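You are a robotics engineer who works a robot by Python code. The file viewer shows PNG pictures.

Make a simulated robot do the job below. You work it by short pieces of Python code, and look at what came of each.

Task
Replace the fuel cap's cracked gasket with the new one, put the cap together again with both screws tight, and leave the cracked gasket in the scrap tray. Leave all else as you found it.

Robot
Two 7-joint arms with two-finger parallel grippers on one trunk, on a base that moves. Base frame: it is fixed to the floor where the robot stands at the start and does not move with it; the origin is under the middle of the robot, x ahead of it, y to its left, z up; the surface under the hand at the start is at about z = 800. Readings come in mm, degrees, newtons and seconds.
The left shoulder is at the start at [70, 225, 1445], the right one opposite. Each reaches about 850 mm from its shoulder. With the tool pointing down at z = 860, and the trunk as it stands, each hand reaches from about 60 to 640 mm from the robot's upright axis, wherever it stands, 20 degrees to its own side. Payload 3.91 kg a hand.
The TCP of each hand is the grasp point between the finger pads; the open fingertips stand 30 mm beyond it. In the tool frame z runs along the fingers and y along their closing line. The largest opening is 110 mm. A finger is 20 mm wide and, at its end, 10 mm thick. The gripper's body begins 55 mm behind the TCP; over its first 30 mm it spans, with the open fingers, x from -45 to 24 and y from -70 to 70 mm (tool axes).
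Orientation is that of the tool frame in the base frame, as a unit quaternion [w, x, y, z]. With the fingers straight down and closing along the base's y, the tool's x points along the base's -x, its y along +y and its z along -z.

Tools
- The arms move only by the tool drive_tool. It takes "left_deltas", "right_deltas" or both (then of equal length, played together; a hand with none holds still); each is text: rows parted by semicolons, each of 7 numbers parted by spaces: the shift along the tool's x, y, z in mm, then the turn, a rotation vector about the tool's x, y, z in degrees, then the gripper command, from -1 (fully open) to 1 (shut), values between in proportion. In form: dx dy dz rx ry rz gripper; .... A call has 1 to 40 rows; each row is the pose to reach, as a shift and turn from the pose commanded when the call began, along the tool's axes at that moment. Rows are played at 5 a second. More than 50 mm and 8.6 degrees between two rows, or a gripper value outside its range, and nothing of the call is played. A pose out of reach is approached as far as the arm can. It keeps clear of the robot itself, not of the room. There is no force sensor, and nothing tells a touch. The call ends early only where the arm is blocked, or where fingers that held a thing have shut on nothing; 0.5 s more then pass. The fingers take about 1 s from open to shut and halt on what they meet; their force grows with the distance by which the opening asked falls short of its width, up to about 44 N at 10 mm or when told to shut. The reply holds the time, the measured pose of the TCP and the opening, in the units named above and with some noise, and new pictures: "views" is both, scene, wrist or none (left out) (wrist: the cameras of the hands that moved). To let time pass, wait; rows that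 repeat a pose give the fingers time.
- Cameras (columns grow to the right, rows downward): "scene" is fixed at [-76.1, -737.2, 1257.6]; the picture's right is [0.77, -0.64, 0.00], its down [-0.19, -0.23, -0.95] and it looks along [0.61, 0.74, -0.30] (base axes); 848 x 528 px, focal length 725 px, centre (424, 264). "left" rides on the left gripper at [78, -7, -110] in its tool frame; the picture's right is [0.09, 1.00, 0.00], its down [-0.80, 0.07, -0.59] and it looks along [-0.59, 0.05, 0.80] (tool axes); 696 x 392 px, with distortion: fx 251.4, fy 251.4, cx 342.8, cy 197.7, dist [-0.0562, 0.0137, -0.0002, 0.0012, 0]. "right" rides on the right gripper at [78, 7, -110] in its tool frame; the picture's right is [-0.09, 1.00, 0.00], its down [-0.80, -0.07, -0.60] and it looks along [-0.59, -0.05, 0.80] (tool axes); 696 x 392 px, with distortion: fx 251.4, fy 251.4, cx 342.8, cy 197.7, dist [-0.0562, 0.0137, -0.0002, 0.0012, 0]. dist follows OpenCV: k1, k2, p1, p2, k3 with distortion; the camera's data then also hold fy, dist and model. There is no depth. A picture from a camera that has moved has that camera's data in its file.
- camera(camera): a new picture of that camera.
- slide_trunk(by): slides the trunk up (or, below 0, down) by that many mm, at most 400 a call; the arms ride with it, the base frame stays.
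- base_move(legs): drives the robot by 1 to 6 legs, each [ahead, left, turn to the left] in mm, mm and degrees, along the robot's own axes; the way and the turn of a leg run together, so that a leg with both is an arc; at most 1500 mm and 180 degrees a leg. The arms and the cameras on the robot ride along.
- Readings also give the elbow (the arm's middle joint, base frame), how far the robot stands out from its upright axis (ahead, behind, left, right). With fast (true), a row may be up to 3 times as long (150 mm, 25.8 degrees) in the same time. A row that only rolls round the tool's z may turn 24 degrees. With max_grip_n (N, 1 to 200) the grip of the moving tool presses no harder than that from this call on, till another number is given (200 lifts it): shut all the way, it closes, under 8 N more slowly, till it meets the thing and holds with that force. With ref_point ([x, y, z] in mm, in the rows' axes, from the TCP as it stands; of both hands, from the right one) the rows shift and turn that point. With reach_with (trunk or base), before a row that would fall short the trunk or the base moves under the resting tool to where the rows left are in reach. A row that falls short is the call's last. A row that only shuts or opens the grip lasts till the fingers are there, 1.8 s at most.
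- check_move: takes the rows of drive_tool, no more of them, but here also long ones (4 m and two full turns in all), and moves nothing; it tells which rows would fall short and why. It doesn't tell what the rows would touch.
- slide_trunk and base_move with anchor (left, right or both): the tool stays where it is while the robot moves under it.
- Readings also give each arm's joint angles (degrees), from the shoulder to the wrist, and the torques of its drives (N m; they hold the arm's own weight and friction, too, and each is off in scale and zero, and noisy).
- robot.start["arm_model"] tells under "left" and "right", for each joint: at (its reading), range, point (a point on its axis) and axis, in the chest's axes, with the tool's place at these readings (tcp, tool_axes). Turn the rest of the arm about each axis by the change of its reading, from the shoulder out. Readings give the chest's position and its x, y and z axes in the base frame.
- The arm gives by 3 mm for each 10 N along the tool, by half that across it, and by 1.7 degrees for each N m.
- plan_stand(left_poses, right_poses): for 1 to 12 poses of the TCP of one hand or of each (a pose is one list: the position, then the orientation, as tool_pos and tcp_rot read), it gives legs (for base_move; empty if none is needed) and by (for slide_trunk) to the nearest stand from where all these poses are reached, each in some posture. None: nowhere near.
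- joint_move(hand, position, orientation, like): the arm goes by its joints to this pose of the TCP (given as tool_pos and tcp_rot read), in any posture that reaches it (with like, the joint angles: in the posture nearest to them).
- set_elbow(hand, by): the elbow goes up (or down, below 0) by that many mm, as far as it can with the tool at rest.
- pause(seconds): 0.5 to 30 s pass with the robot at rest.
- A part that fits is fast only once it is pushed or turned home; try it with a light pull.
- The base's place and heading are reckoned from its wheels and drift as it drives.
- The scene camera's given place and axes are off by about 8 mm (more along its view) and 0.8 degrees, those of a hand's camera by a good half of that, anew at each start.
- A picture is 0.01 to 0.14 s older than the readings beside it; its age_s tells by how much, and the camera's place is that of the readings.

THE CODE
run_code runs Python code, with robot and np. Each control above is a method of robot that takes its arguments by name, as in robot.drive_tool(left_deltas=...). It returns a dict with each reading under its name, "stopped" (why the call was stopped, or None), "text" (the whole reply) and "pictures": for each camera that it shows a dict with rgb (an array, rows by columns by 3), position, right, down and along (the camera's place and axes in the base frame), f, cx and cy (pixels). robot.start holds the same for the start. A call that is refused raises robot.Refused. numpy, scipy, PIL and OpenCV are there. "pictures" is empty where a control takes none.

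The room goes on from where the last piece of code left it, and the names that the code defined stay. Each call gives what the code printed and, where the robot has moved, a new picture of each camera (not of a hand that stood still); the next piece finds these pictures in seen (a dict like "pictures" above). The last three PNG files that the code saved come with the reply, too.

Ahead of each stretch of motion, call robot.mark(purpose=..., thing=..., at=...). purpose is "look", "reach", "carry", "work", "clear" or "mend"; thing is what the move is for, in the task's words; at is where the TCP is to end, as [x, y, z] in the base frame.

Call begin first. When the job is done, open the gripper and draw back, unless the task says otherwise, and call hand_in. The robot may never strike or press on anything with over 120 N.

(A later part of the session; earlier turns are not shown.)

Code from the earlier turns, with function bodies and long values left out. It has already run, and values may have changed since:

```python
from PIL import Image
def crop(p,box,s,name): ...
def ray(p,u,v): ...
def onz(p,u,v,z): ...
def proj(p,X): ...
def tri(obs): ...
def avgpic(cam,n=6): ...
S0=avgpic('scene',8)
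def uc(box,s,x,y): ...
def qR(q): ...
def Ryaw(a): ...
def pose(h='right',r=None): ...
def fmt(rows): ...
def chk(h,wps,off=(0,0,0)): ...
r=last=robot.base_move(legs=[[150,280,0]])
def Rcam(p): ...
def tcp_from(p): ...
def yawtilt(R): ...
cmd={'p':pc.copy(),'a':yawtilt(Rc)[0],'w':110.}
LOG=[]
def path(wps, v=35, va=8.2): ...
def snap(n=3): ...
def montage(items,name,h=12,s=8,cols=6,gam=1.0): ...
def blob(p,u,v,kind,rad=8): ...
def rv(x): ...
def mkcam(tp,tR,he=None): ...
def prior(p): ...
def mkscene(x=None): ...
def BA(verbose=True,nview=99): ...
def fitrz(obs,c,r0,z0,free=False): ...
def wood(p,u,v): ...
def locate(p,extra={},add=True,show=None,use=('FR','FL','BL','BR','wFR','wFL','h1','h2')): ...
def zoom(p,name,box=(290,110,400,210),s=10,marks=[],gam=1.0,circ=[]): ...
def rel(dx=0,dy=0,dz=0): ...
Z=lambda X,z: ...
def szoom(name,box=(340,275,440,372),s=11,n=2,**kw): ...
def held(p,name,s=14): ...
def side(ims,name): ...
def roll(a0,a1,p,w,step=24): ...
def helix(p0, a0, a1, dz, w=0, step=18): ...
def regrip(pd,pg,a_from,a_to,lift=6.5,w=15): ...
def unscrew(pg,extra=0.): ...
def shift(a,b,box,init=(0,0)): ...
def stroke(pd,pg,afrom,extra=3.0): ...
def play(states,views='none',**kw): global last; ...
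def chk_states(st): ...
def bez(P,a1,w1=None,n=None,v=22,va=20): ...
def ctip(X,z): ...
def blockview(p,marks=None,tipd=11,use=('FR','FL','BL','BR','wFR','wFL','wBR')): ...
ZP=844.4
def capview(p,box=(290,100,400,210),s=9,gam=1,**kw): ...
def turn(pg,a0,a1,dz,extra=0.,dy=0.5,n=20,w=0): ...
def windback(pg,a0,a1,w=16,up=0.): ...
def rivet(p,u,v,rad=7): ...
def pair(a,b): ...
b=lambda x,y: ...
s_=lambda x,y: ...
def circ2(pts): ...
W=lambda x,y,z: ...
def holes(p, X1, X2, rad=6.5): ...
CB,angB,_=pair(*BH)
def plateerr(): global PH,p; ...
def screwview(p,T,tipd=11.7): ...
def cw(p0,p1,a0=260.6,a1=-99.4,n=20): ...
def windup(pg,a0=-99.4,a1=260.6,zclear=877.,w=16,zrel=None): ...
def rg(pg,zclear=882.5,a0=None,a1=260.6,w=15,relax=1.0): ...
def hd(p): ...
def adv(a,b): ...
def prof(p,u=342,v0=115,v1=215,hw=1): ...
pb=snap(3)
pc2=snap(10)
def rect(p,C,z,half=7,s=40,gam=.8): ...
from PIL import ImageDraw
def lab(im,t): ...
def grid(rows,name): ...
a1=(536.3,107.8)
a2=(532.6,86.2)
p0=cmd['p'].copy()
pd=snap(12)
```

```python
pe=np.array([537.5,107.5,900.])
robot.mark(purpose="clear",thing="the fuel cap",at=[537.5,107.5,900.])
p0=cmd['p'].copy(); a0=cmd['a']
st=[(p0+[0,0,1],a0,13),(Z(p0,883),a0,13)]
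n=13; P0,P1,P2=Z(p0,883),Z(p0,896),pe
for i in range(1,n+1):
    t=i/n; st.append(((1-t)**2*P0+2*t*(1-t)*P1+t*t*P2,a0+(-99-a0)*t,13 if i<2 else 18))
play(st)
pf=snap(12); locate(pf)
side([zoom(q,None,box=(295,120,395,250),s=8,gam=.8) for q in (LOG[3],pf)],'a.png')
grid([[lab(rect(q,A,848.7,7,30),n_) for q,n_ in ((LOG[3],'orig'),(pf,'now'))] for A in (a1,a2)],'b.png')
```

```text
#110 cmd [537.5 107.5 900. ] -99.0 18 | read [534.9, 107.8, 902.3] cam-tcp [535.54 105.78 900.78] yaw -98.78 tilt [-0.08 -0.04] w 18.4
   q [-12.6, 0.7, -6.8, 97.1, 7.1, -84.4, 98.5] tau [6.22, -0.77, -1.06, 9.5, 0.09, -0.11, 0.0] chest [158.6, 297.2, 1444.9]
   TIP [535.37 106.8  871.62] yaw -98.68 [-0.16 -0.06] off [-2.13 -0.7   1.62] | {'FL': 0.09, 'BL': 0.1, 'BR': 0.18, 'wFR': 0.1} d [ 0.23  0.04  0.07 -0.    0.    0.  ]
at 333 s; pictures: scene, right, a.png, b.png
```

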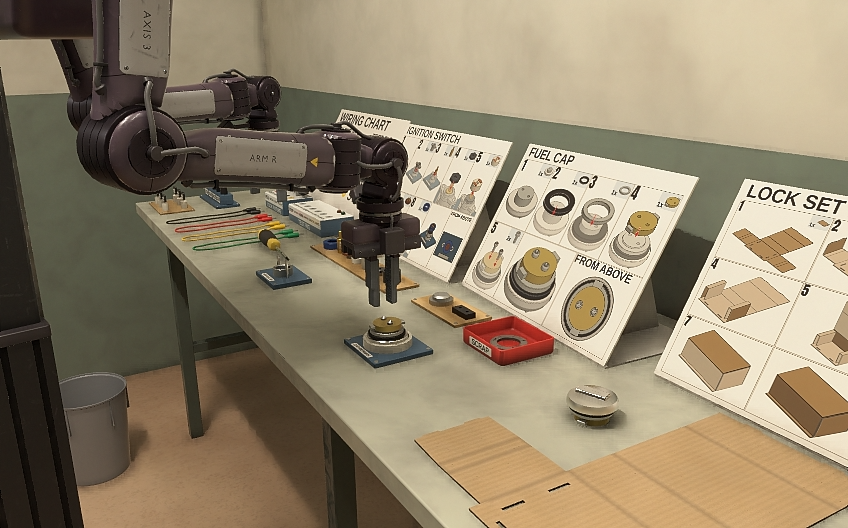

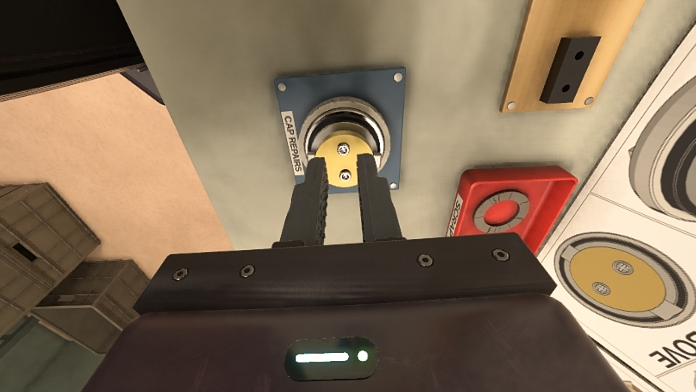

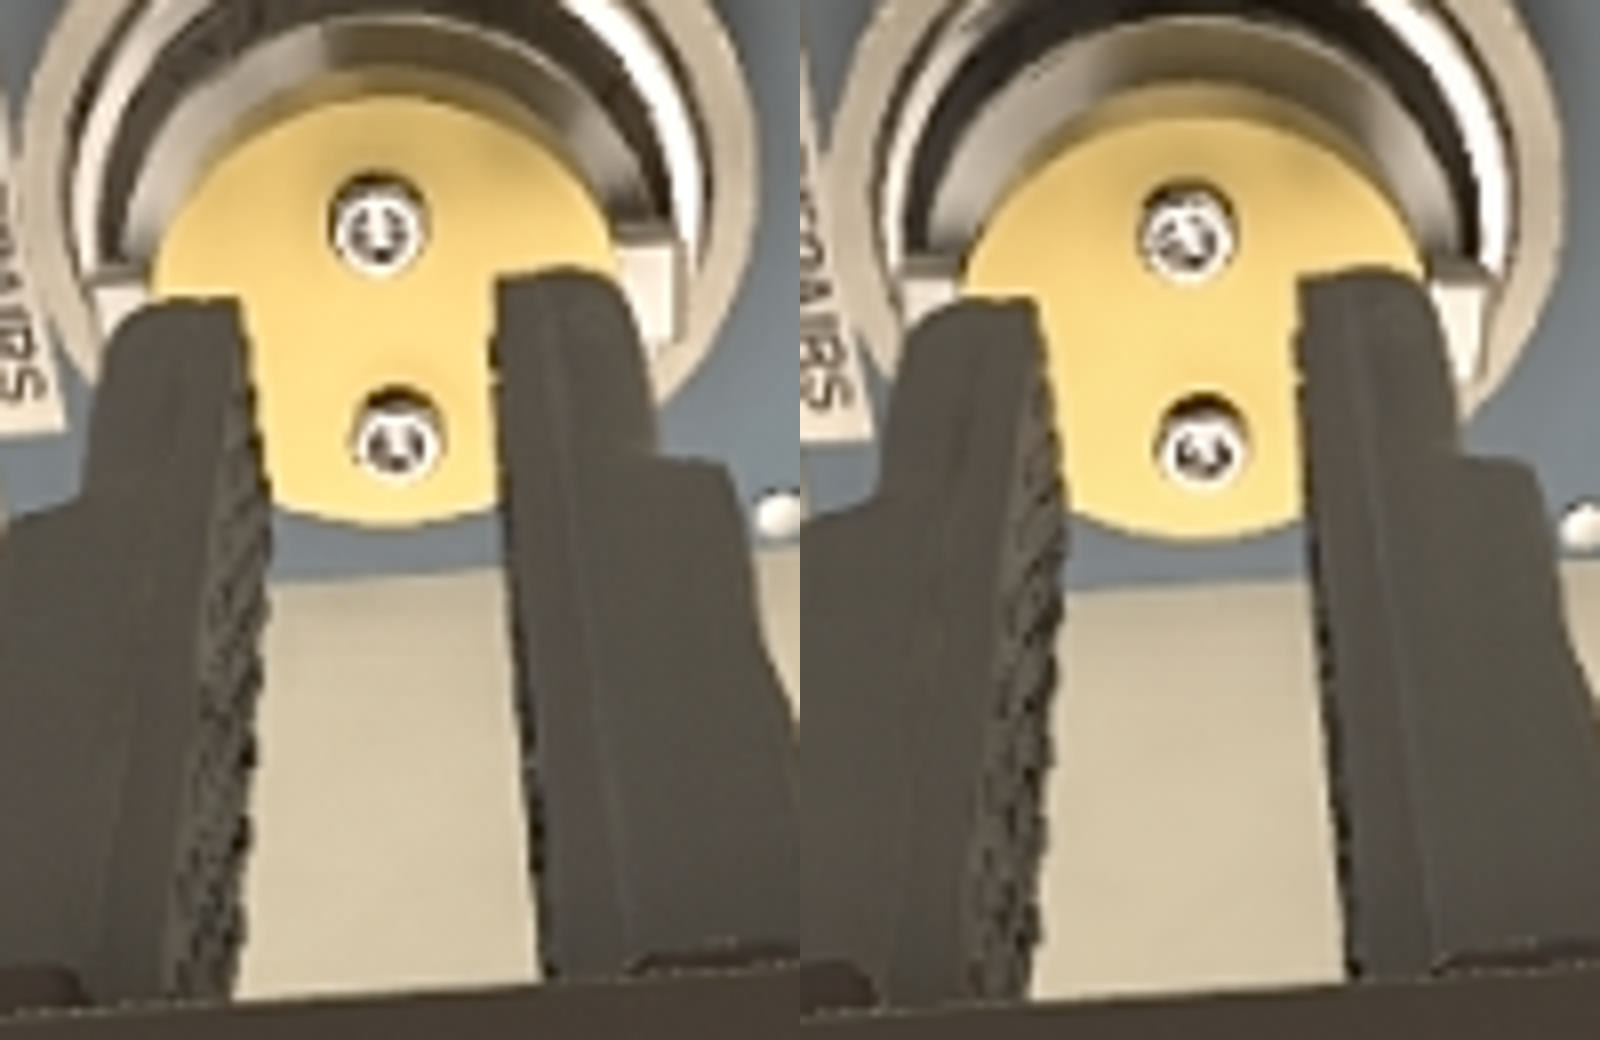

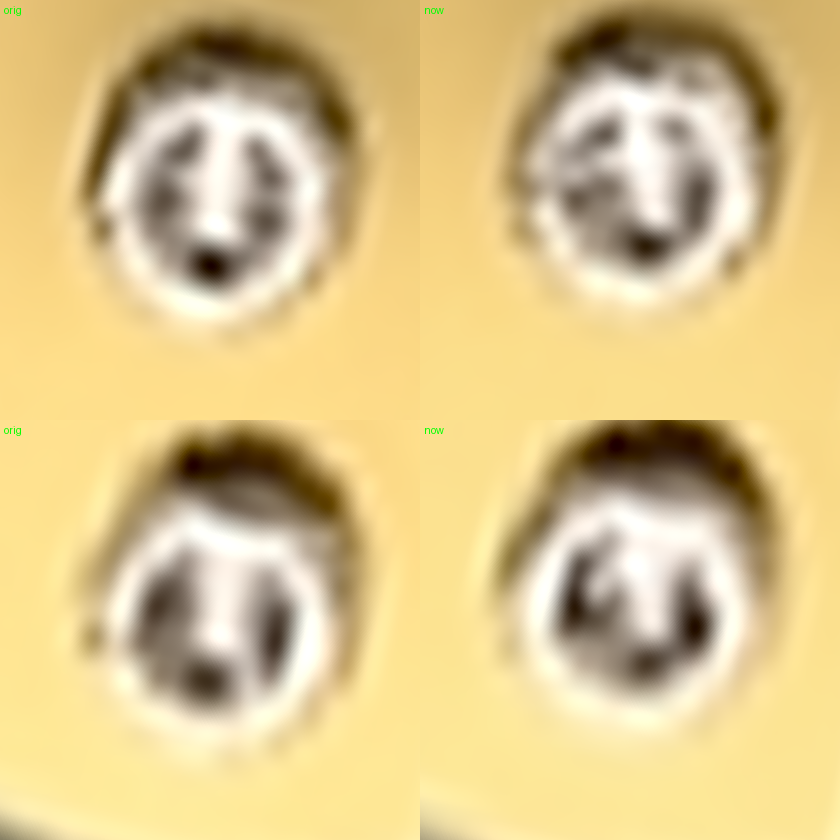

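```python
ims=[]
for q,n_ in ((LOG[3],'orig'),(pf,'now')):
    im=rect(q,CB,ZP,42,10,.75); d=ImageDraw.Draw(im)
    for r in (22,): d.ellipse([420-r*10,420-r*10,420+r*10,420+r*10],outline=(255,0,0))
    ims.append(lab(im,n_))
side(ims,'a.png')
sc=avgpic('scene',12)
s0=robot.start['pictures']['scene']
print(sc['position'],s0['position'])
def crop(a,box,s):
    im=Image.fromarray(np.clip(a,0,255).astype(np.uint8)).crop(box); return im.resize((im.width*s,im.height*s),Image.BICUBIC)
bx=(355,305,420,360)
side([crop(s0['rgb'],bx,14),crop(sc['rgb'],bx,14)],'b.png')
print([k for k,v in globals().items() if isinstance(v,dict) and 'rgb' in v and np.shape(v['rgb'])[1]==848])
```

```text
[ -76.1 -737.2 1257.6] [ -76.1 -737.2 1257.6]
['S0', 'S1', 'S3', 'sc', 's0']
at 333 s; pictures: a.png, b.png
```

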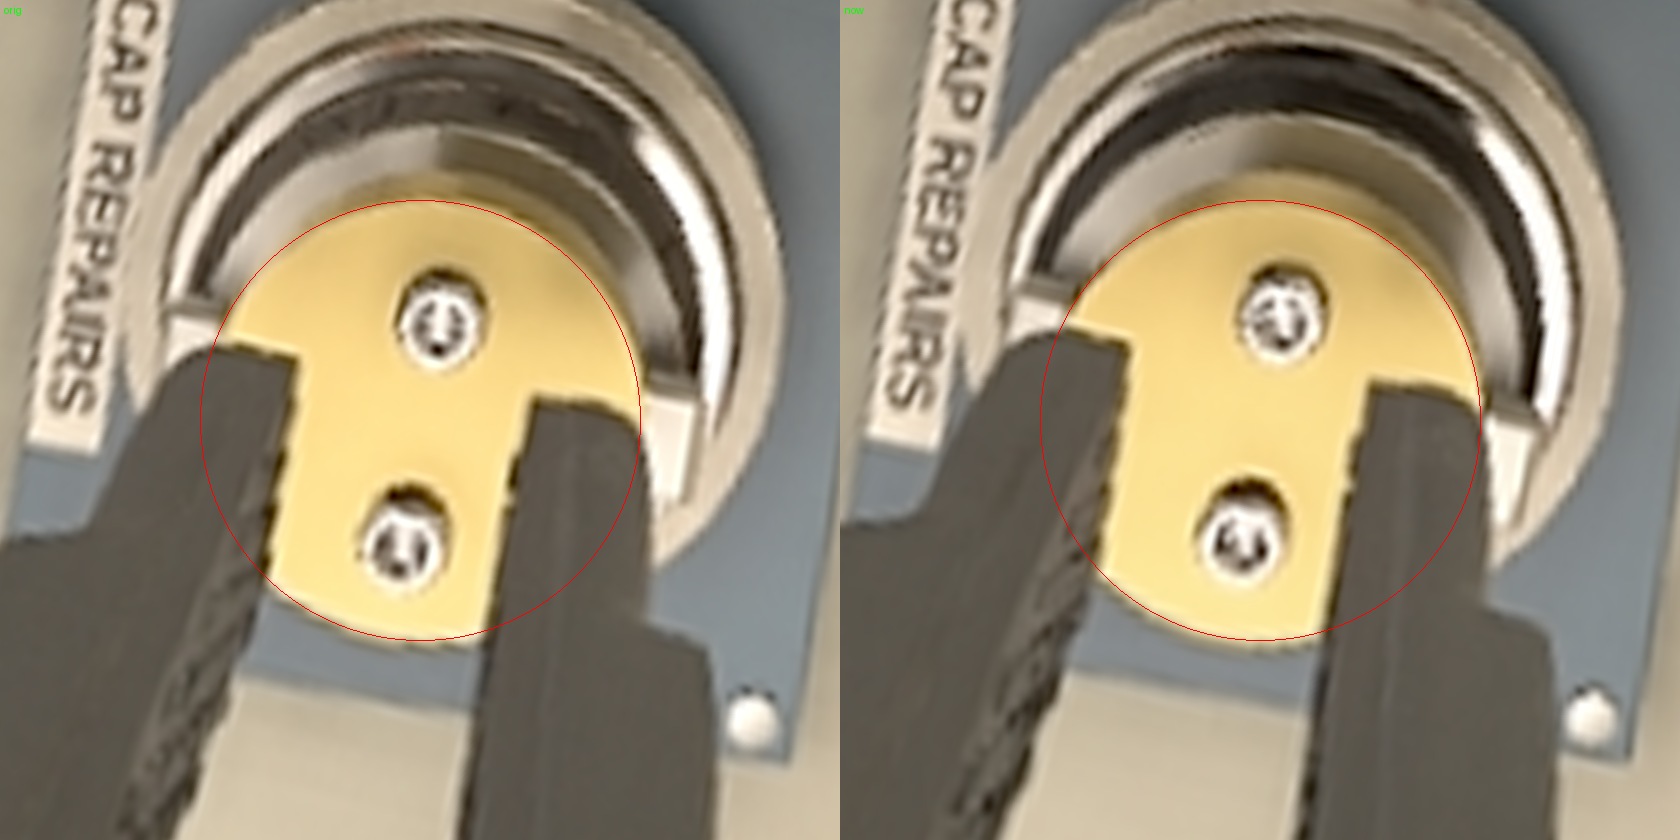

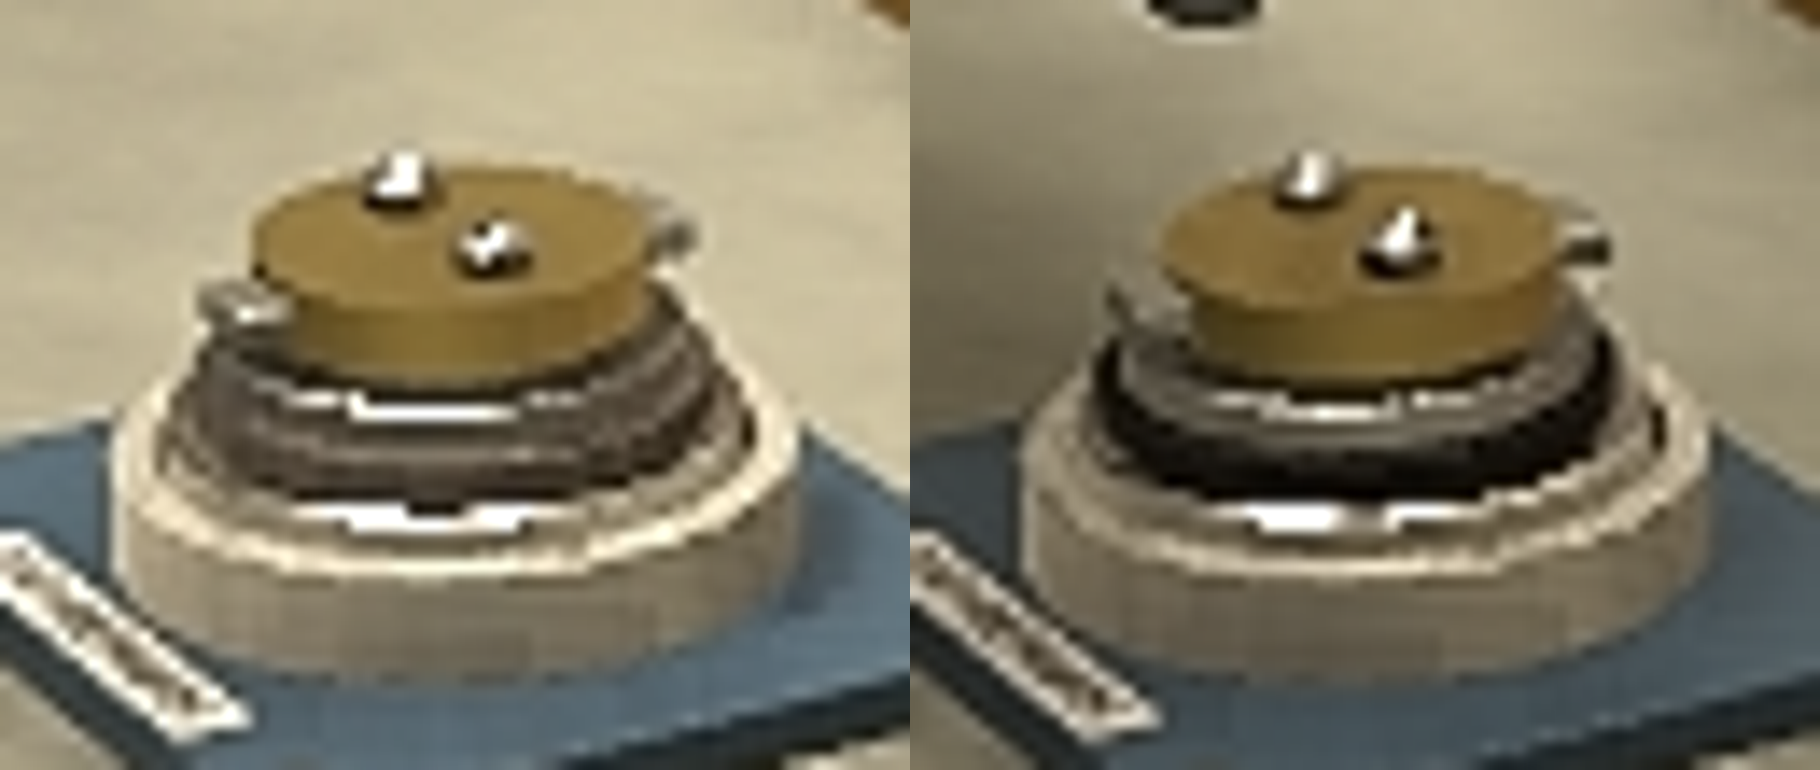

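```python
pe=np.array([490.,60.,958.])
st=bez([[537.5,107.5,945],pe],-99.,110,v=18,va=8.5)
t=chk_states(st); print(t[:300])
if 'fall short' not in t:
    robot.mark(purpose="clear",thing="the fuel cap",at=[float(x) for x in pe])
    play(st)
    pg_=snap(6)
    sc=avgpic('scene',12)
    a=np.asarray(S0['rgb'],float); b=np.asarray(sc['rgb'],float)
    bx=(130,140,720,470)
    grid([[crop(a,bx,3)],[crop(b,bx,3)]],'a.png')
    print(last['left_width'],last['right_width'])
```

```text
every row is in reach
#111 cmd [490.  60. 958.] -99.0 110 | read [490.0, 57.7, 960.0] cam-tcp [489.69  57.22 959.43] yaw -99.09 tilt [-0.09 -0.08] w 110.2
   q [-22.7, -0.5, 1.6, 114.3, 6.3, -91.6, 91.2] tau [2.69, 0.96, -1.28, 9.61, 0.14, -0.11, 0.03] chest [158.1, 297.1, 1444.9]
110.3 110.2
at 335 s; pictures: scene, right, a.png
```

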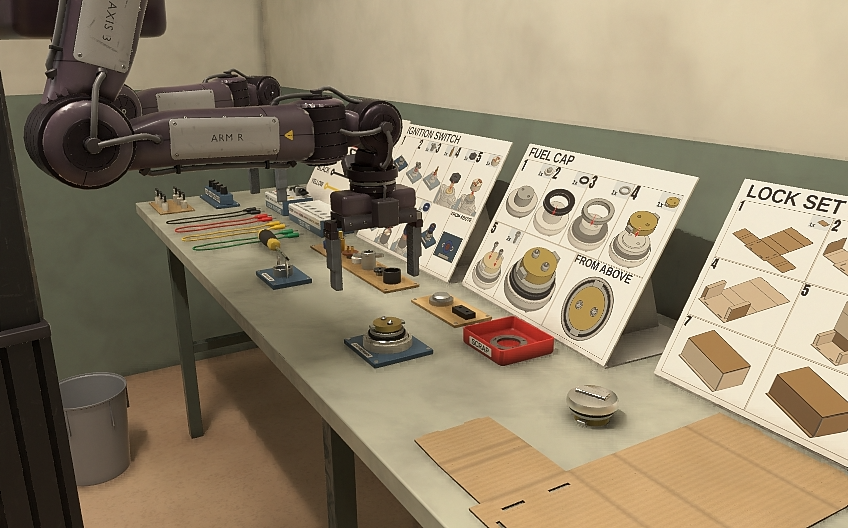

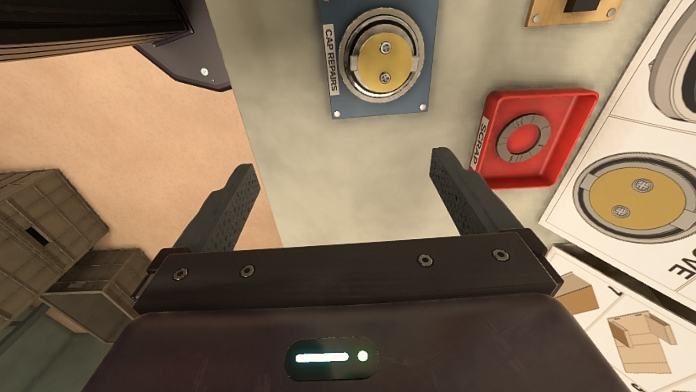

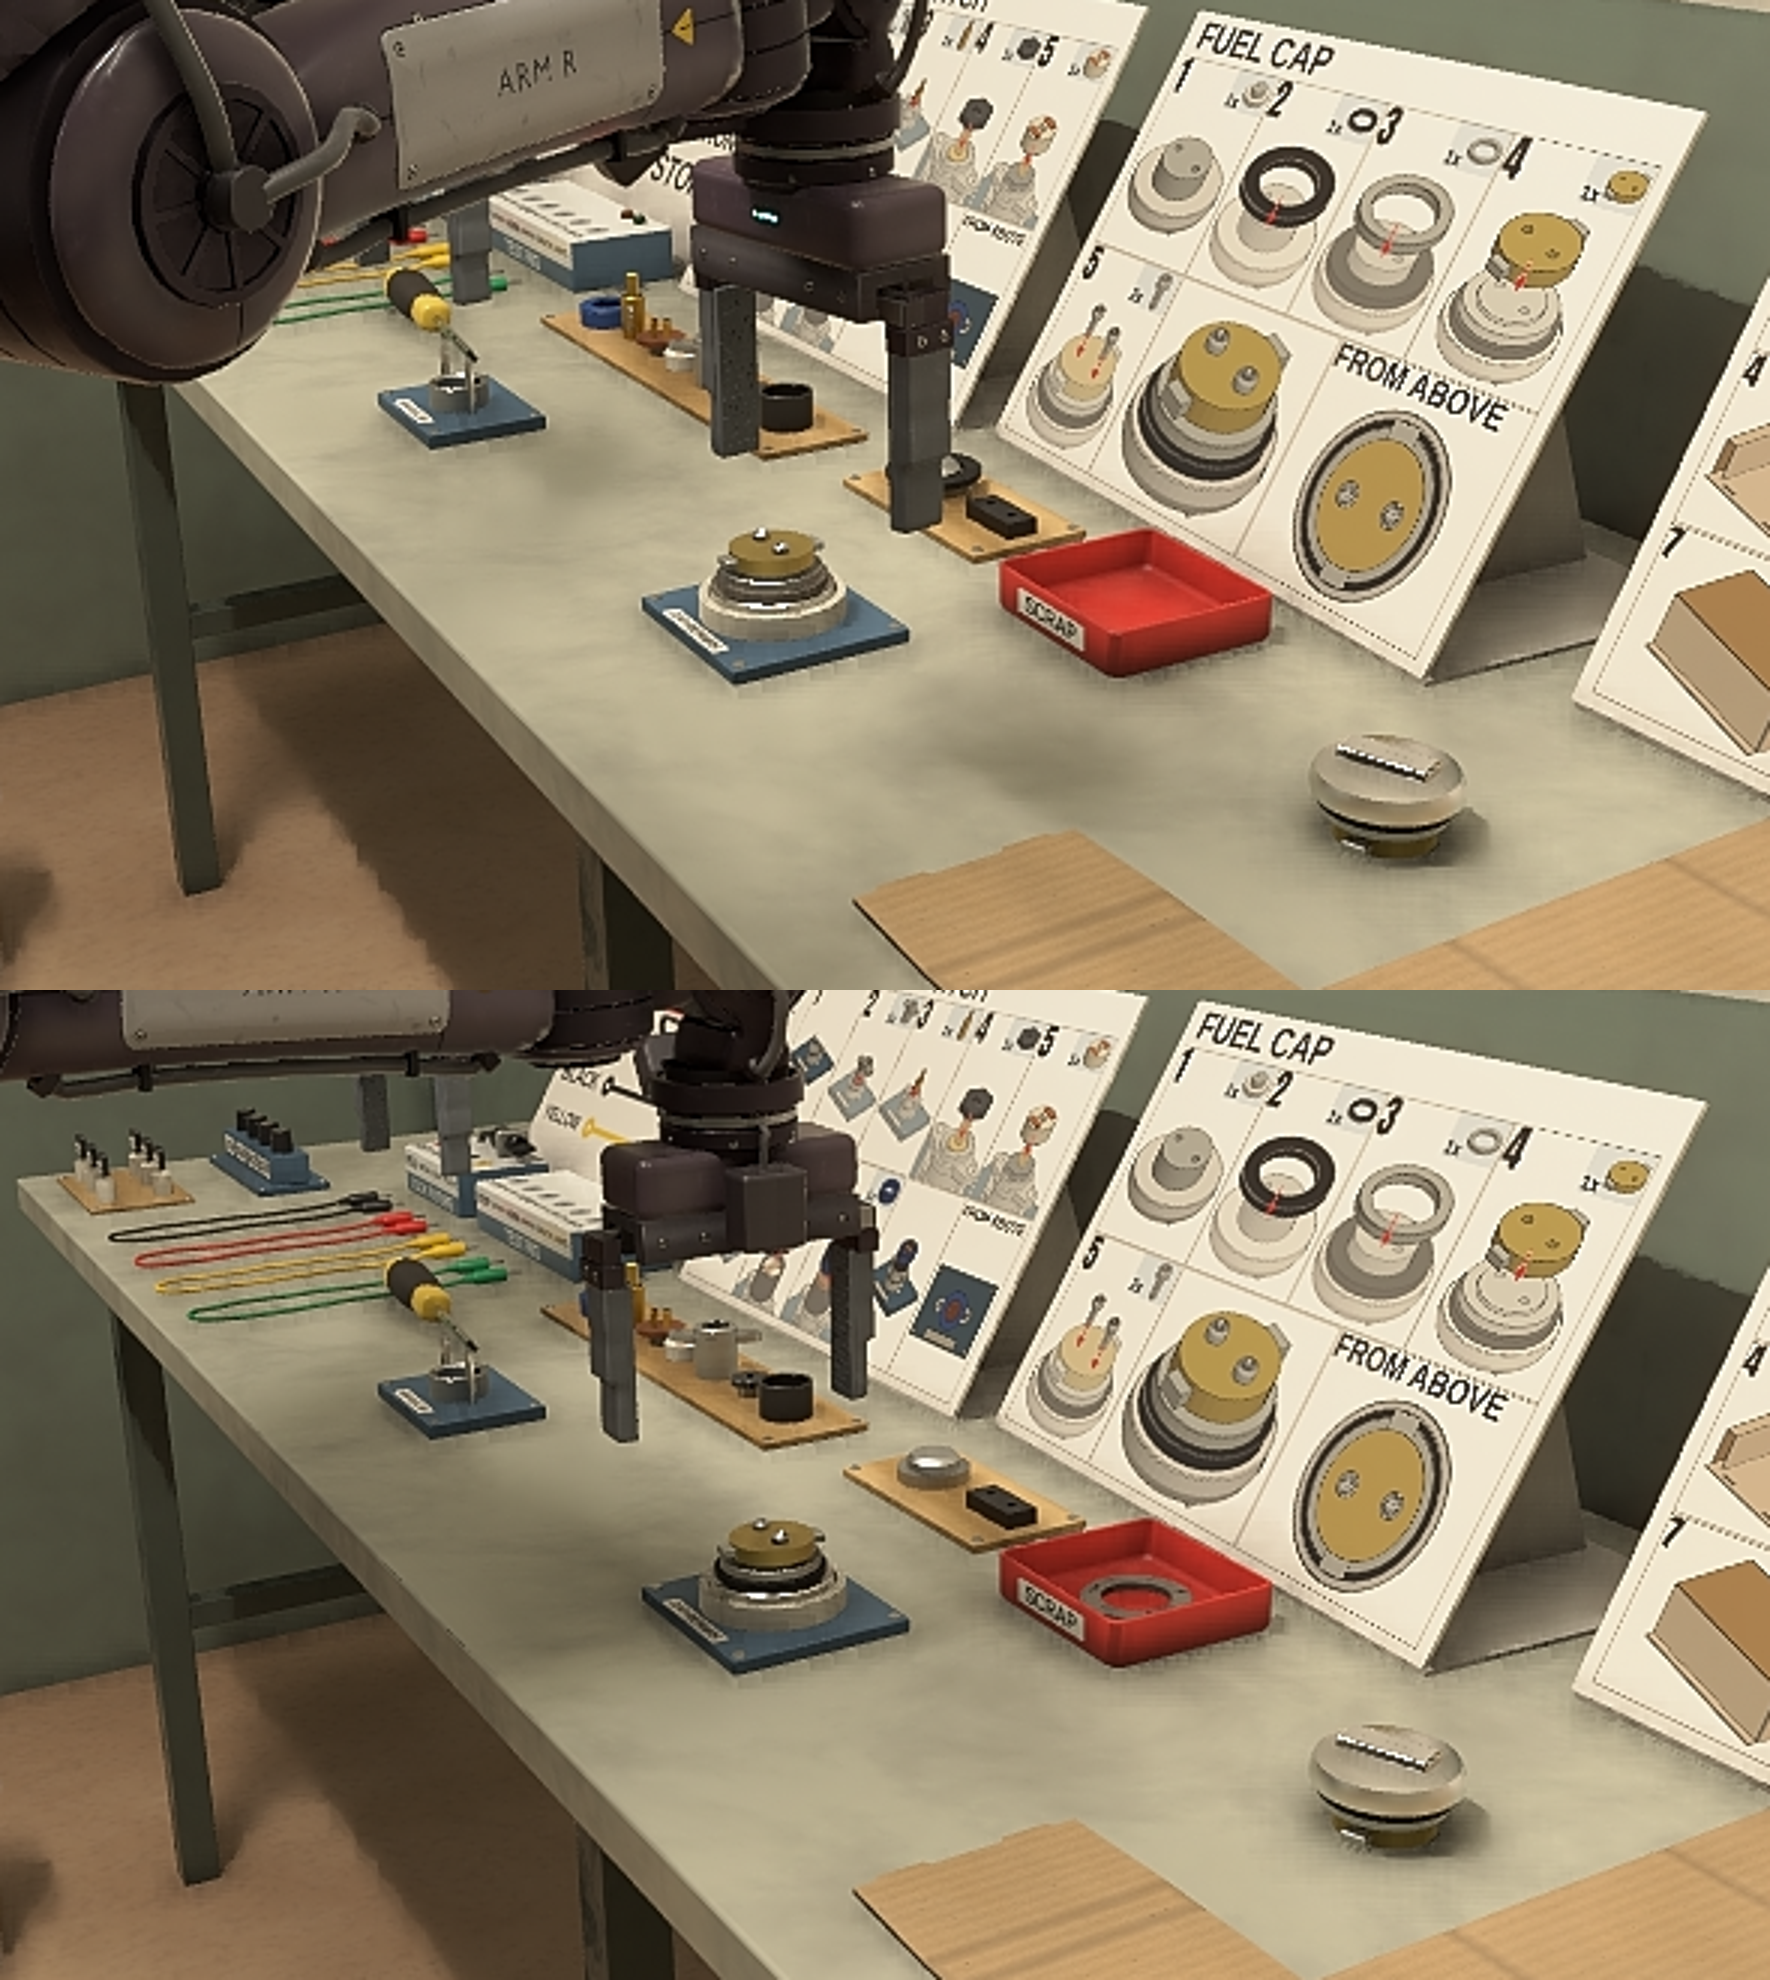

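Request:
hand_in()

```text
Handed in.
```

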